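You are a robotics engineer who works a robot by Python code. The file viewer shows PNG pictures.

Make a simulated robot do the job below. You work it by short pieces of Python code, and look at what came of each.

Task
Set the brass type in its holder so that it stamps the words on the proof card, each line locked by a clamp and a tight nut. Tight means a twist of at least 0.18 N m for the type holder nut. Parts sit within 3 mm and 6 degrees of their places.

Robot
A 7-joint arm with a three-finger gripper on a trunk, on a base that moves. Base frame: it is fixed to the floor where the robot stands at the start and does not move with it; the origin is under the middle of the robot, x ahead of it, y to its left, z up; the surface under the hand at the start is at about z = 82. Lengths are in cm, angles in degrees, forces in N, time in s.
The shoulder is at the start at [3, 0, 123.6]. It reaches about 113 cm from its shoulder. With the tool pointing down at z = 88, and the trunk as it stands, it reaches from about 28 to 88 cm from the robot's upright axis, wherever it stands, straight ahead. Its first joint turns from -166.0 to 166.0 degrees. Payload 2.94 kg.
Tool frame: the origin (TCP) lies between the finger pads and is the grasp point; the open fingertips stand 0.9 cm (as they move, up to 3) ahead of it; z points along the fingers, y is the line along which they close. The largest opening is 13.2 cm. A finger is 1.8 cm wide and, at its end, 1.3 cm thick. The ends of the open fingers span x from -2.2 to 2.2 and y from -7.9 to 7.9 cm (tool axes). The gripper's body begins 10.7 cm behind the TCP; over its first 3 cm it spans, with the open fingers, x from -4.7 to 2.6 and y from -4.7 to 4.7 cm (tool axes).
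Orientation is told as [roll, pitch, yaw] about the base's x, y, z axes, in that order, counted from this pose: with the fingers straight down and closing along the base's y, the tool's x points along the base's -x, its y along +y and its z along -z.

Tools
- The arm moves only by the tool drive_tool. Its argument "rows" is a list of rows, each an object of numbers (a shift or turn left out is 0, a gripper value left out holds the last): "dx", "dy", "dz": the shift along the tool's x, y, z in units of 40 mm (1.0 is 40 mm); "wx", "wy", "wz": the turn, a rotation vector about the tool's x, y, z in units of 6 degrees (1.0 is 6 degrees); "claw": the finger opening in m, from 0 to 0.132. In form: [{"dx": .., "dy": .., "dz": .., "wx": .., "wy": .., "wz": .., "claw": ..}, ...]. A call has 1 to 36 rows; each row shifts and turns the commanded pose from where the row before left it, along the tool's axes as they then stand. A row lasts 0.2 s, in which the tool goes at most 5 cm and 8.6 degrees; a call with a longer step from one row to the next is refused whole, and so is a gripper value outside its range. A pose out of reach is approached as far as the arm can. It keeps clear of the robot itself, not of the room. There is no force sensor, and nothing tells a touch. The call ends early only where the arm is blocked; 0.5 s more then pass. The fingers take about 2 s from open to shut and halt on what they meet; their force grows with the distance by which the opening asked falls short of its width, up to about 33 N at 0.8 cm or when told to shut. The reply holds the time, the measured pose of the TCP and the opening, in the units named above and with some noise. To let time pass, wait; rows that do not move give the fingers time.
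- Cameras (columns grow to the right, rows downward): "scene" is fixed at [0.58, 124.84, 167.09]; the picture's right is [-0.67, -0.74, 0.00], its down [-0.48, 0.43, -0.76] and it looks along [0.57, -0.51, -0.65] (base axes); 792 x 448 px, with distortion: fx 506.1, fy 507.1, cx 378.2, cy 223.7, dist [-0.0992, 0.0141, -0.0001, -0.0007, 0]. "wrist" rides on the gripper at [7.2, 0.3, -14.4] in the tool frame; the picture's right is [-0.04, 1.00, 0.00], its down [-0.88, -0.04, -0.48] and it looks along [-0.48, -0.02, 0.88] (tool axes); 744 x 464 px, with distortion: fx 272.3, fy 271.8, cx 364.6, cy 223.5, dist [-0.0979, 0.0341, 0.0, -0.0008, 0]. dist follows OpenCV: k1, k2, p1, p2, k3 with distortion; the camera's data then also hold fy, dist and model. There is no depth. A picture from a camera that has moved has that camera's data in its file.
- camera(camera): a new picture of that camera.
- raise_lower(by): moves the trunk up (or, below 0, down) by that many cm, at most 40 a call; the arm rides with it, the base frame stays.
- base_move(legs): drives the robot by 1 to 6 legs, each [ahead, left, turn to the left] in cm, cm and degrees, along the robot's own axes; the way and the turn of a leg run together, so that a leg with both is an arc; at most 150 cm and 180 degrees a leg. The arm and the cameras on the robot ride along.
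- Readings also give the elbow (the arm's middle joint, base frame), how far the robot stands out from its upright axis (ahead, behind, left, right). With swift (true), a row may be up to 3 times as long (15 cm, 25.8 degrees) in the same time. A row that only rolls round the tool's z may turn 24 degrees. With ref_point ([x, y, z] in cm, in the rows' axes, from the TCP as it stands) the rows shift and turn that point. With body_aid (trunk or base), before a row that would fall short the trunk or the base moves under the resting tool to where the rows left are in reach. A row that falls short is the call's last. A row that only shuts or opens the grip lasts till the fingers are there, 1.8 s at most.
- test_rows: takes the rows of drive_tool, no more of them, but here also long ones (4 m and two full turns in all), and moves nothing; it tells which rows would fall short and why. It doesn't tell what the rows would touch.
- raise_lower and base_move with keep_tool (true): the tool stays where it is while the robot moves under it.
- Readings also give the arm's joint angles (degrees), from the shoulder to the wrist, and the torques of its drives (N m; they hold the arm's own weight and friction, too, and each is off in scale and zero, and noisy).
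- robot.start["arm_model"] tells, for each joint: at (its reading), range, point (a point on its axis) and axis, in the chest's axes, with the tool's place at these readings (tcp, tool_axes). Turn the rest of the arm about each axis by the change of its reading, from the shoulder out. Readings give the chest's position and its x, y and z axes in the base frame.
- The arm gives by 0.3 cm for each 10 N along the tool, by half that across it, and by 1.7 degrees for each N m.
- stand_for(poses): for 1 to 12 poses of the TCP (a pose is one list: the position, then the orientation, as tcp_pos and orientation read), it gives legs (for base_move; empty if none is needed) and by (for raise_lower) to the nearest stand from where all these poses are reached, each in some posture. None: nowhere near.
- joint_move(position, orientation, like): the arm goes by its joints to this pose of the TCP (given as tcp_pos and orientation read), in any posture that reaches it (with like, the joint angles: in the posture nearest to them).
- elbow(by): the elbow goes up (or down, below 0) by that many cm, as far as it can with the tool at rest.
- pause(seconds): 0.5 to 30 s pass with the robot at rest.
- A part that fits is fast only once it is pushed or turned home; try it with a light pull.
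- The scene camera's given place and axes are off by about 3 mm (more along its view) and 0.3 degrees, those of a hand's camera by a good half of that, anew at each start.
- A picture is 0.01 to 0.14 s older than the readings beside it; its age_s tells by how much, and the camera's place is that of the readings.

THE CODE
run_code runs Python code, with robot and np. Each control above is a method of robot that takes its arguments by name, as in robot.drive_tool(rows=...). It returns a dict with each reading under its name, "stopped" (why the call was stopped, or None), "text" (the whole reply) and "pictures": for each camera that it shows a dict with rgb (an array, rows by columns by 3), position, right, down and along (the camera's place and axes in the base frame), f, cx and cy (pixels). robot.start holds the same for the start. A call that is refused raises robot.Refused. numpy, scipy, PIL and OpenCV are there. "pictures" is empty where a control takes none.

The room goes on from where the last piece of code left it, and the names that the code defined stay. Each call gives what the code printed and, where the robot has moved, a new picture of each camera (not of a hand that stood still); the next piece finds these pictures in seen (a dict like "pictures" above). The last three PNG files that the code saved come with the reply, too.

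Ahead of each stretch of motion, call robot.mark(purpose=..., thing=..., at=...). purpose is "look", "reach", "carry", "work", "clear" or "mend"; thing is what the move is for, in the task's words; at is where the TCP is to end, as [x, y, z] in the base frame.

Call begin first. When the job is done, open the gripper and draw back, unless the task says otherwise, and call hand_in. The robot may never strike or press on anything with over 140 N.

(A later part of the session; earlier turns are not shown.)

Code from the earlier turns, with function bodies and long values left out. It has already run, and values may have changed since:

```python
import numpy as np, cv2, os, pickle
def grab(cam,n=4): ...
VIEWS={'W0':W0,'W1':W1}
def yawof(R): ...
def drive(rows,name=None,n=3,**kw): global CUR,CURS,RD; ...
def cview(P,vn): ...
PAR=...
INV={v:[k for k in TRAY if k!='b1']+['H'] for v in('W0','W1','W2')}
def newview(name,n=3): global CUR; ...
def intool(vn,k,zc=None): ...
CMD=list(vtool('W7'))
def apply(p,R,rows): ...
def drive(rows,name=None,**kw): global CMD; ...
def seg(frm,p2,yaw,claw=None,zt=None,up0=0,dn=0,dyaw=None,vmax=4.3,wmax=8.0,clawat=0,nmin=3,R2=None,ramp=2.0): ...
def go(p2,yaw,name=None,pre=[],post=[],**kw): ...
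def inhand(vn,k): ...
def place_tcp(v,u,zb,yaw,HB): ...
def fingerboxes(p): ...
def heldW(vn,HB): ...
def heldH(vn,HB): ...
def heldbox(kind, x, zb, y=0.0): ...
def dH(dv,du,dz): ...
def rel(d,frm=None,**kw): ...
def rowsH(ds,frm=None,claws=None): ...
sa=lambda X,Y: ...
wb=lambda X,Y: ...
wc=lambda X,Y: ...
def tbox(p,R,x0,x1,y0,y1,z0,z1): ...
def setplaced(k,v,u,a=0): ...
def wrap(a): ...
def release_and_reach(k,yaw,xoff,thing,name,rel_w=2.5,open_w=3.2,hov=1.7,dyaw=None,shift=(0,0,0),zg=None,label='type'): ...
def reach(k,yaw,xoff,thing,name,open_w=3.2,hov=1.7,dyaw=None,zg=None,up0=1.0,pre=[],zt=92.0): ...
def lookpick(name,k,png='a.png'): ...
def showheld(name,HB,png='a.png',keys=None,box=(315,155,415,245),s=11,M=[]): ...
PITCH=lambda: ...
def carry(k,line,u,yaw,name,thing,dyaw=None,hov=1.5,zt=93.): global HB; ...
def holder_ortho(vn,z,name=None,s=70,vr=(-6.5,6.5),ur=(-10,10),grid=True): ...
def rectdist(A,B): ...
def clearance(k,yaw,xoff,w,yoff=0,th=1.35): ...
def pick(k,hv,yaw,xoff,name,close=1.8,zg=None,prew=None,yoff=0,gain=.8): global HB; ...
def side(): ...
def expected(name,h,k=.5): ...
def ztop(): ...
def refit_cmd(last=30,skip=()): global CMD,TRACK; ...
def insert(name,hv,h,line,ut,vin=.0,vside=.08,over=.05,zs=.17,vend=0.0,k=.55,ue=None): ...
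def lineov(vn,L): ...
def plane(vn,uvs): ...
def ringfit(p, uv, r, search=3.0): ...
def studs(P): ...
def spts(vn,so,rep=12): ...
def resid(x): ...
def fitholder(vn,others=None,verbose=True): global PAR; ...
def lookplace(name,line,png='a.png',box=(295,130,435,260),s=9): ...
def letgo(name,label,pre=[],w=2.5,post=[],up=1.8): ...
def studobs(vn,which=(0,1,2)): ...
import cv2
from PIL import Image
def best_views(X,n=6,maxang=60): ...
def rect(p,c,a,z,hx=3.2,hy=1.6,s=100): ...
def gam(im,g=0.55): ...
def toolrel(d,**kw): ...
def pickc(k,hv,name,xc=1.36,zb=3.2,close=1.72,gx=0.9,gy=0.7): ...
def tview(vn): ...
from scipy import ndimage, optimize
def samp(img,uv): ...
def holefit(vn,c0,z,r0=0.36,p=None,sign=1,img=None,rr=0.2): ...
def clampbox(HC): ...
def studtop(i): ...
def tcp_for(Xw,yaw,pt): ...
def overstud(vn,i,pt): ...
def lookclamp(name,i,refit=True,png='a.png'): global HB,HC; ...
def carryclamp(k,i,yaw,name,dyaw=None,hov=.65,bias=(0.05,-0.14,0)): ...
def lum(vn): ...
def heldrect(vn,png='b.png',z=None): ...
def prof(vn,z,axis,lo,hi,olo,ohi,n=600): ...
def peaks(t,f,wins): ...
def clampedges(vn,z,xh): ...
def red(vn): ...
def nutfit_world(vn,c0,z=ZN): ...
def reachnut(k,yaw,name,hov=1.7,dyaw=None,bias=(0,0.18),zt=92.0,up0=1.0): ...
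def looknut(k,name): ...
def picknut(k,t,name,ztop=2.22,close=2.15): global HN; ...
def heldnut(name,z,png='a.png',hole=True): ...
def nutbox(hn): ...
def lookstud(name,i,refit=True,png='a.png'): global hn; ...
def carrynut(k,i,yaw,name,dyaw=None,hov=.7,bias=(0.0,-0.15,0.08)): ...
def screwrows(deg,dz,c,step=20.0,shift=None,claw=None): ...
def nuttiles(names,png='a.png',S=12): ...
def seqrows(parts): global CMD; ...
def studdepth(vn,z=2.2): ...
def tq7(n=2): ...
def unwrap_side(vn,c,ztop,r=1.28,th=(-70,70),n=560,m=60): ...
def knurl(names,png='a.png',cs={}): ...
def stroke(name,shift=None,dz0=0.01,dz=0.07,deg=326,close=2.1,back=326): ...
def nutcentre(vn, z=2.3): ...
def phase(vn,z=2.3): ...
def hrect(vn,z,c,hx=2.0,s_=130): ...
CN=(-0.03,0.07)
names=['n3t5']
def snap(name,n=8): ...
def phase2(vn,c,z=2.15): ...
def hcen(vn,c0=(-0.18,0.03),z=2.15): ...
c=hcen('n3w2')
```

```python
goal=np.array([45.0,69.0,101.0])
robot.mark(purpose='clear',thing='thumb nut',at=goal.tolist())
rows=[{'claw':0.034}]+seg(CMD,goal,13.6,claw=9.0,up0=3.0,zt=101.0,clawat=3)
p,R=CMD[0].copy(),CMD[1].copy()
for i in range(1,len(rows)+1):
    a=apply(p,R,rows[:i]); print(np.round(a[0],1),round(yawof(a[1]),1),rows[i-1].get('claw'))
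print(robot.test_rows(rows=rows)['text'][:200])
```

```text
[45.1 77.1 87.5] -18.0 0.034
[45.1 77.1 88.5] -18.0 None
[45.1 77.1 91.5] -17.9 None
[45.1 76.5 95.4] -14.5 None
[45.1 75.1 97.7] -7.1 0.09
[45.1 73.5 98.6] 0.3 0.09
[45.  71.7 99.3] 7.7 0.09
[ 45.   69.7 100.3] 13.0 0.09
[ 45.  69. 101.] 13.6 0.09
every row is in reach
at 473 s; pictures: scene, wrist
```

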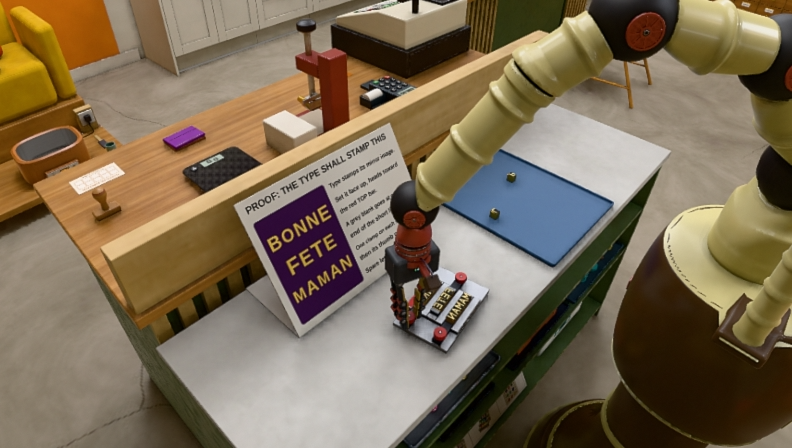

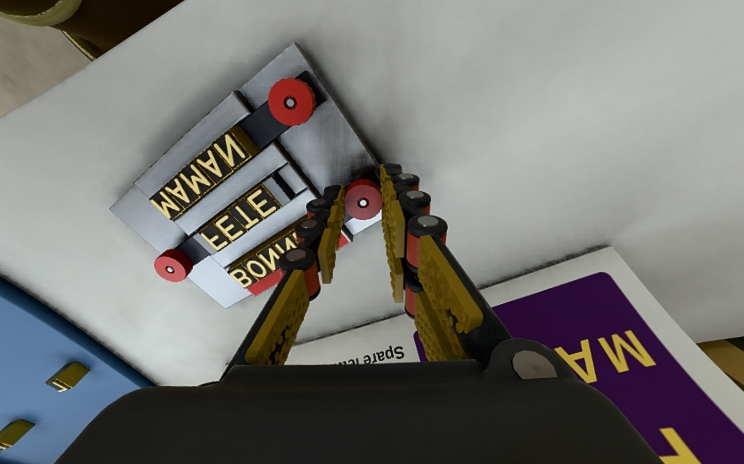

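```python
drive(rows,'end')
VIEWS['end'].pop('held',None); INV['end']=['H']
fitholder('end')
def hview(vn,z,s_=70):
    im=rect(cview(PAR,vn),(PAR['H.x'],PAR['H.y']),PAR['H.a']-90,z,hx=10.2,hy=6.8,s=s_).copy()
    im=gam(im,.8).copy()
    for v in [-3.68,0,3.68]:
        for u in [-4,-2.4,-.8,.8,2.4,4] if v else [-4,-3.2,-1.6,0,1.6,3.2,4]:
            for dv in (-1,1): cv2.circle(im,(int((-u+10.2)*s_),int((6.8-v-dv)*s_)),2,(0,255,0),-1)
    return im
Image.fromarray(hview('end',PAR['zp']+PAR['lz'])).save('a.png')
Image.fromarray(np.asarray(seen['scene']['rgb'])[130:370,370:630]).resize((1170,1080),Image.BICUBIC).save('b.png') if False else None
sc=robot.camera(camera='scene')['pictures']['scene']['rgb']
Image.fromarray(np.asarray(sc)[130:370,370:630]).resize((1040,960),Image.BICUBIC).save('b.png')
```

```text
end t 476.3 stop None tcp [ 45.26  68.92 100.93] [-0.21  0.17 13.67] w 8.99 q [-38.9, 16.1, 33.6, 89.3, -0.2, 40.8, 25.3] tq [0.9, -26.95, -19.82, -9.79, 0.3, -0.09, -0.03]
   cmd [ 45.  69. 101.] [ 0.   0.  13.6] err [ 0.26 -0.08 -0.07] [-0.21  0.17  0.07] rows 9
end rms 0.32 [0.03, -0.01, 0.09, -0.01, -0.03, -0.05] studs [(1, [-0.4, 0.3]), (2, [0.1, 0.3])]
at 476 s; pictures: scene, wrist, a.png, b.png
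```

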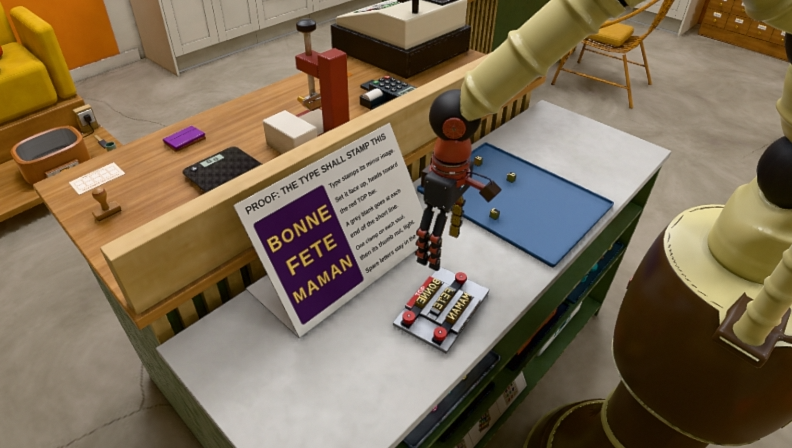

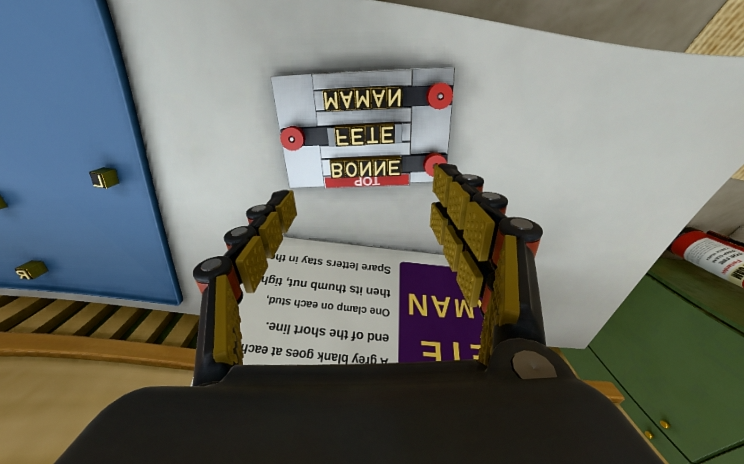

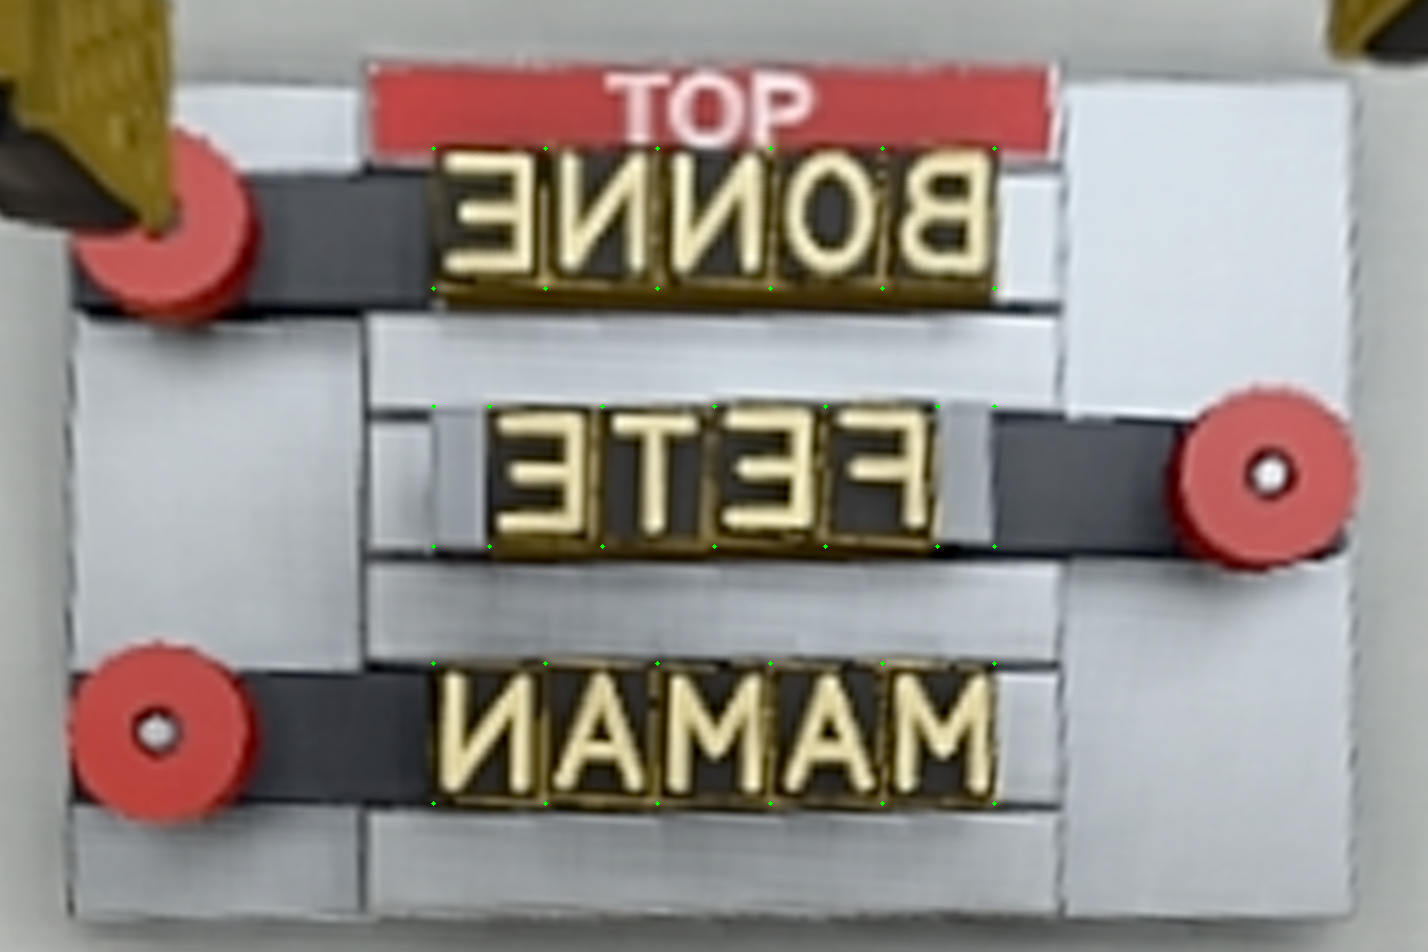

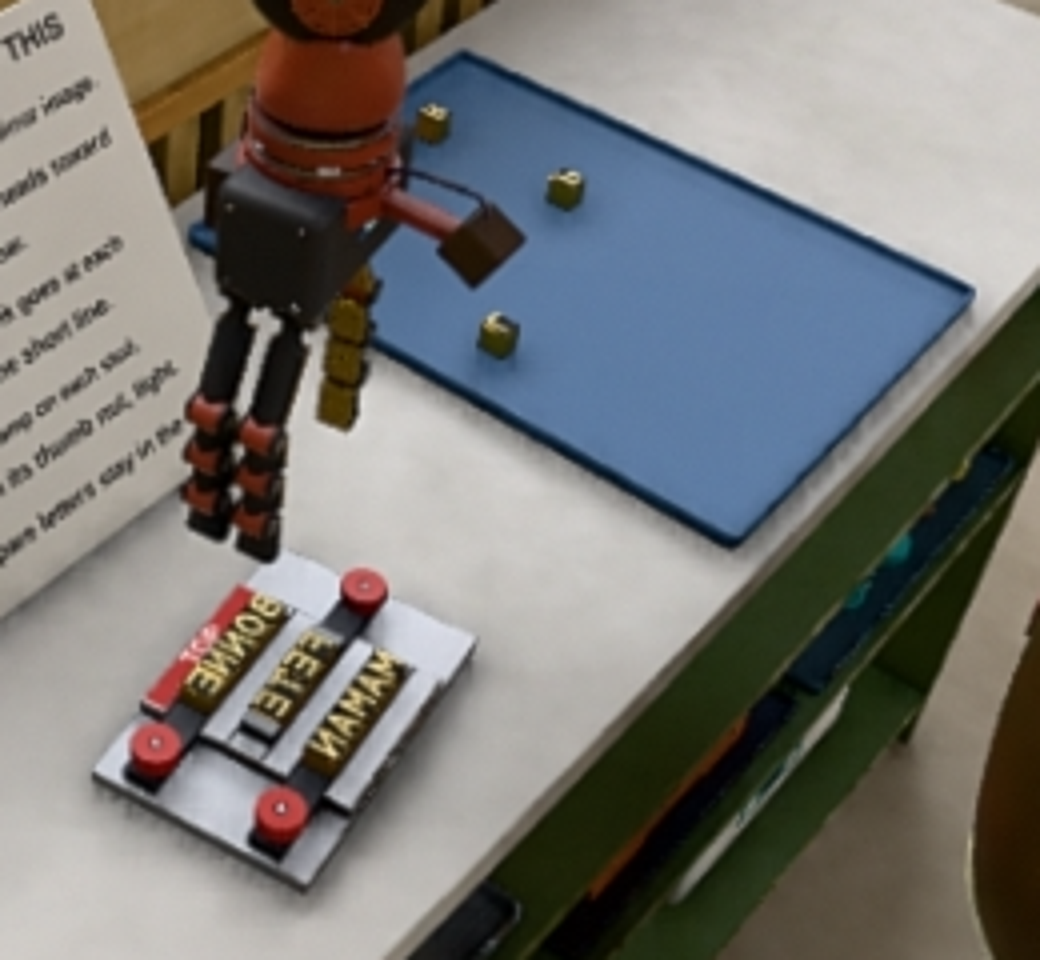

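Request:
hand_in()

```text
Handed in.
```

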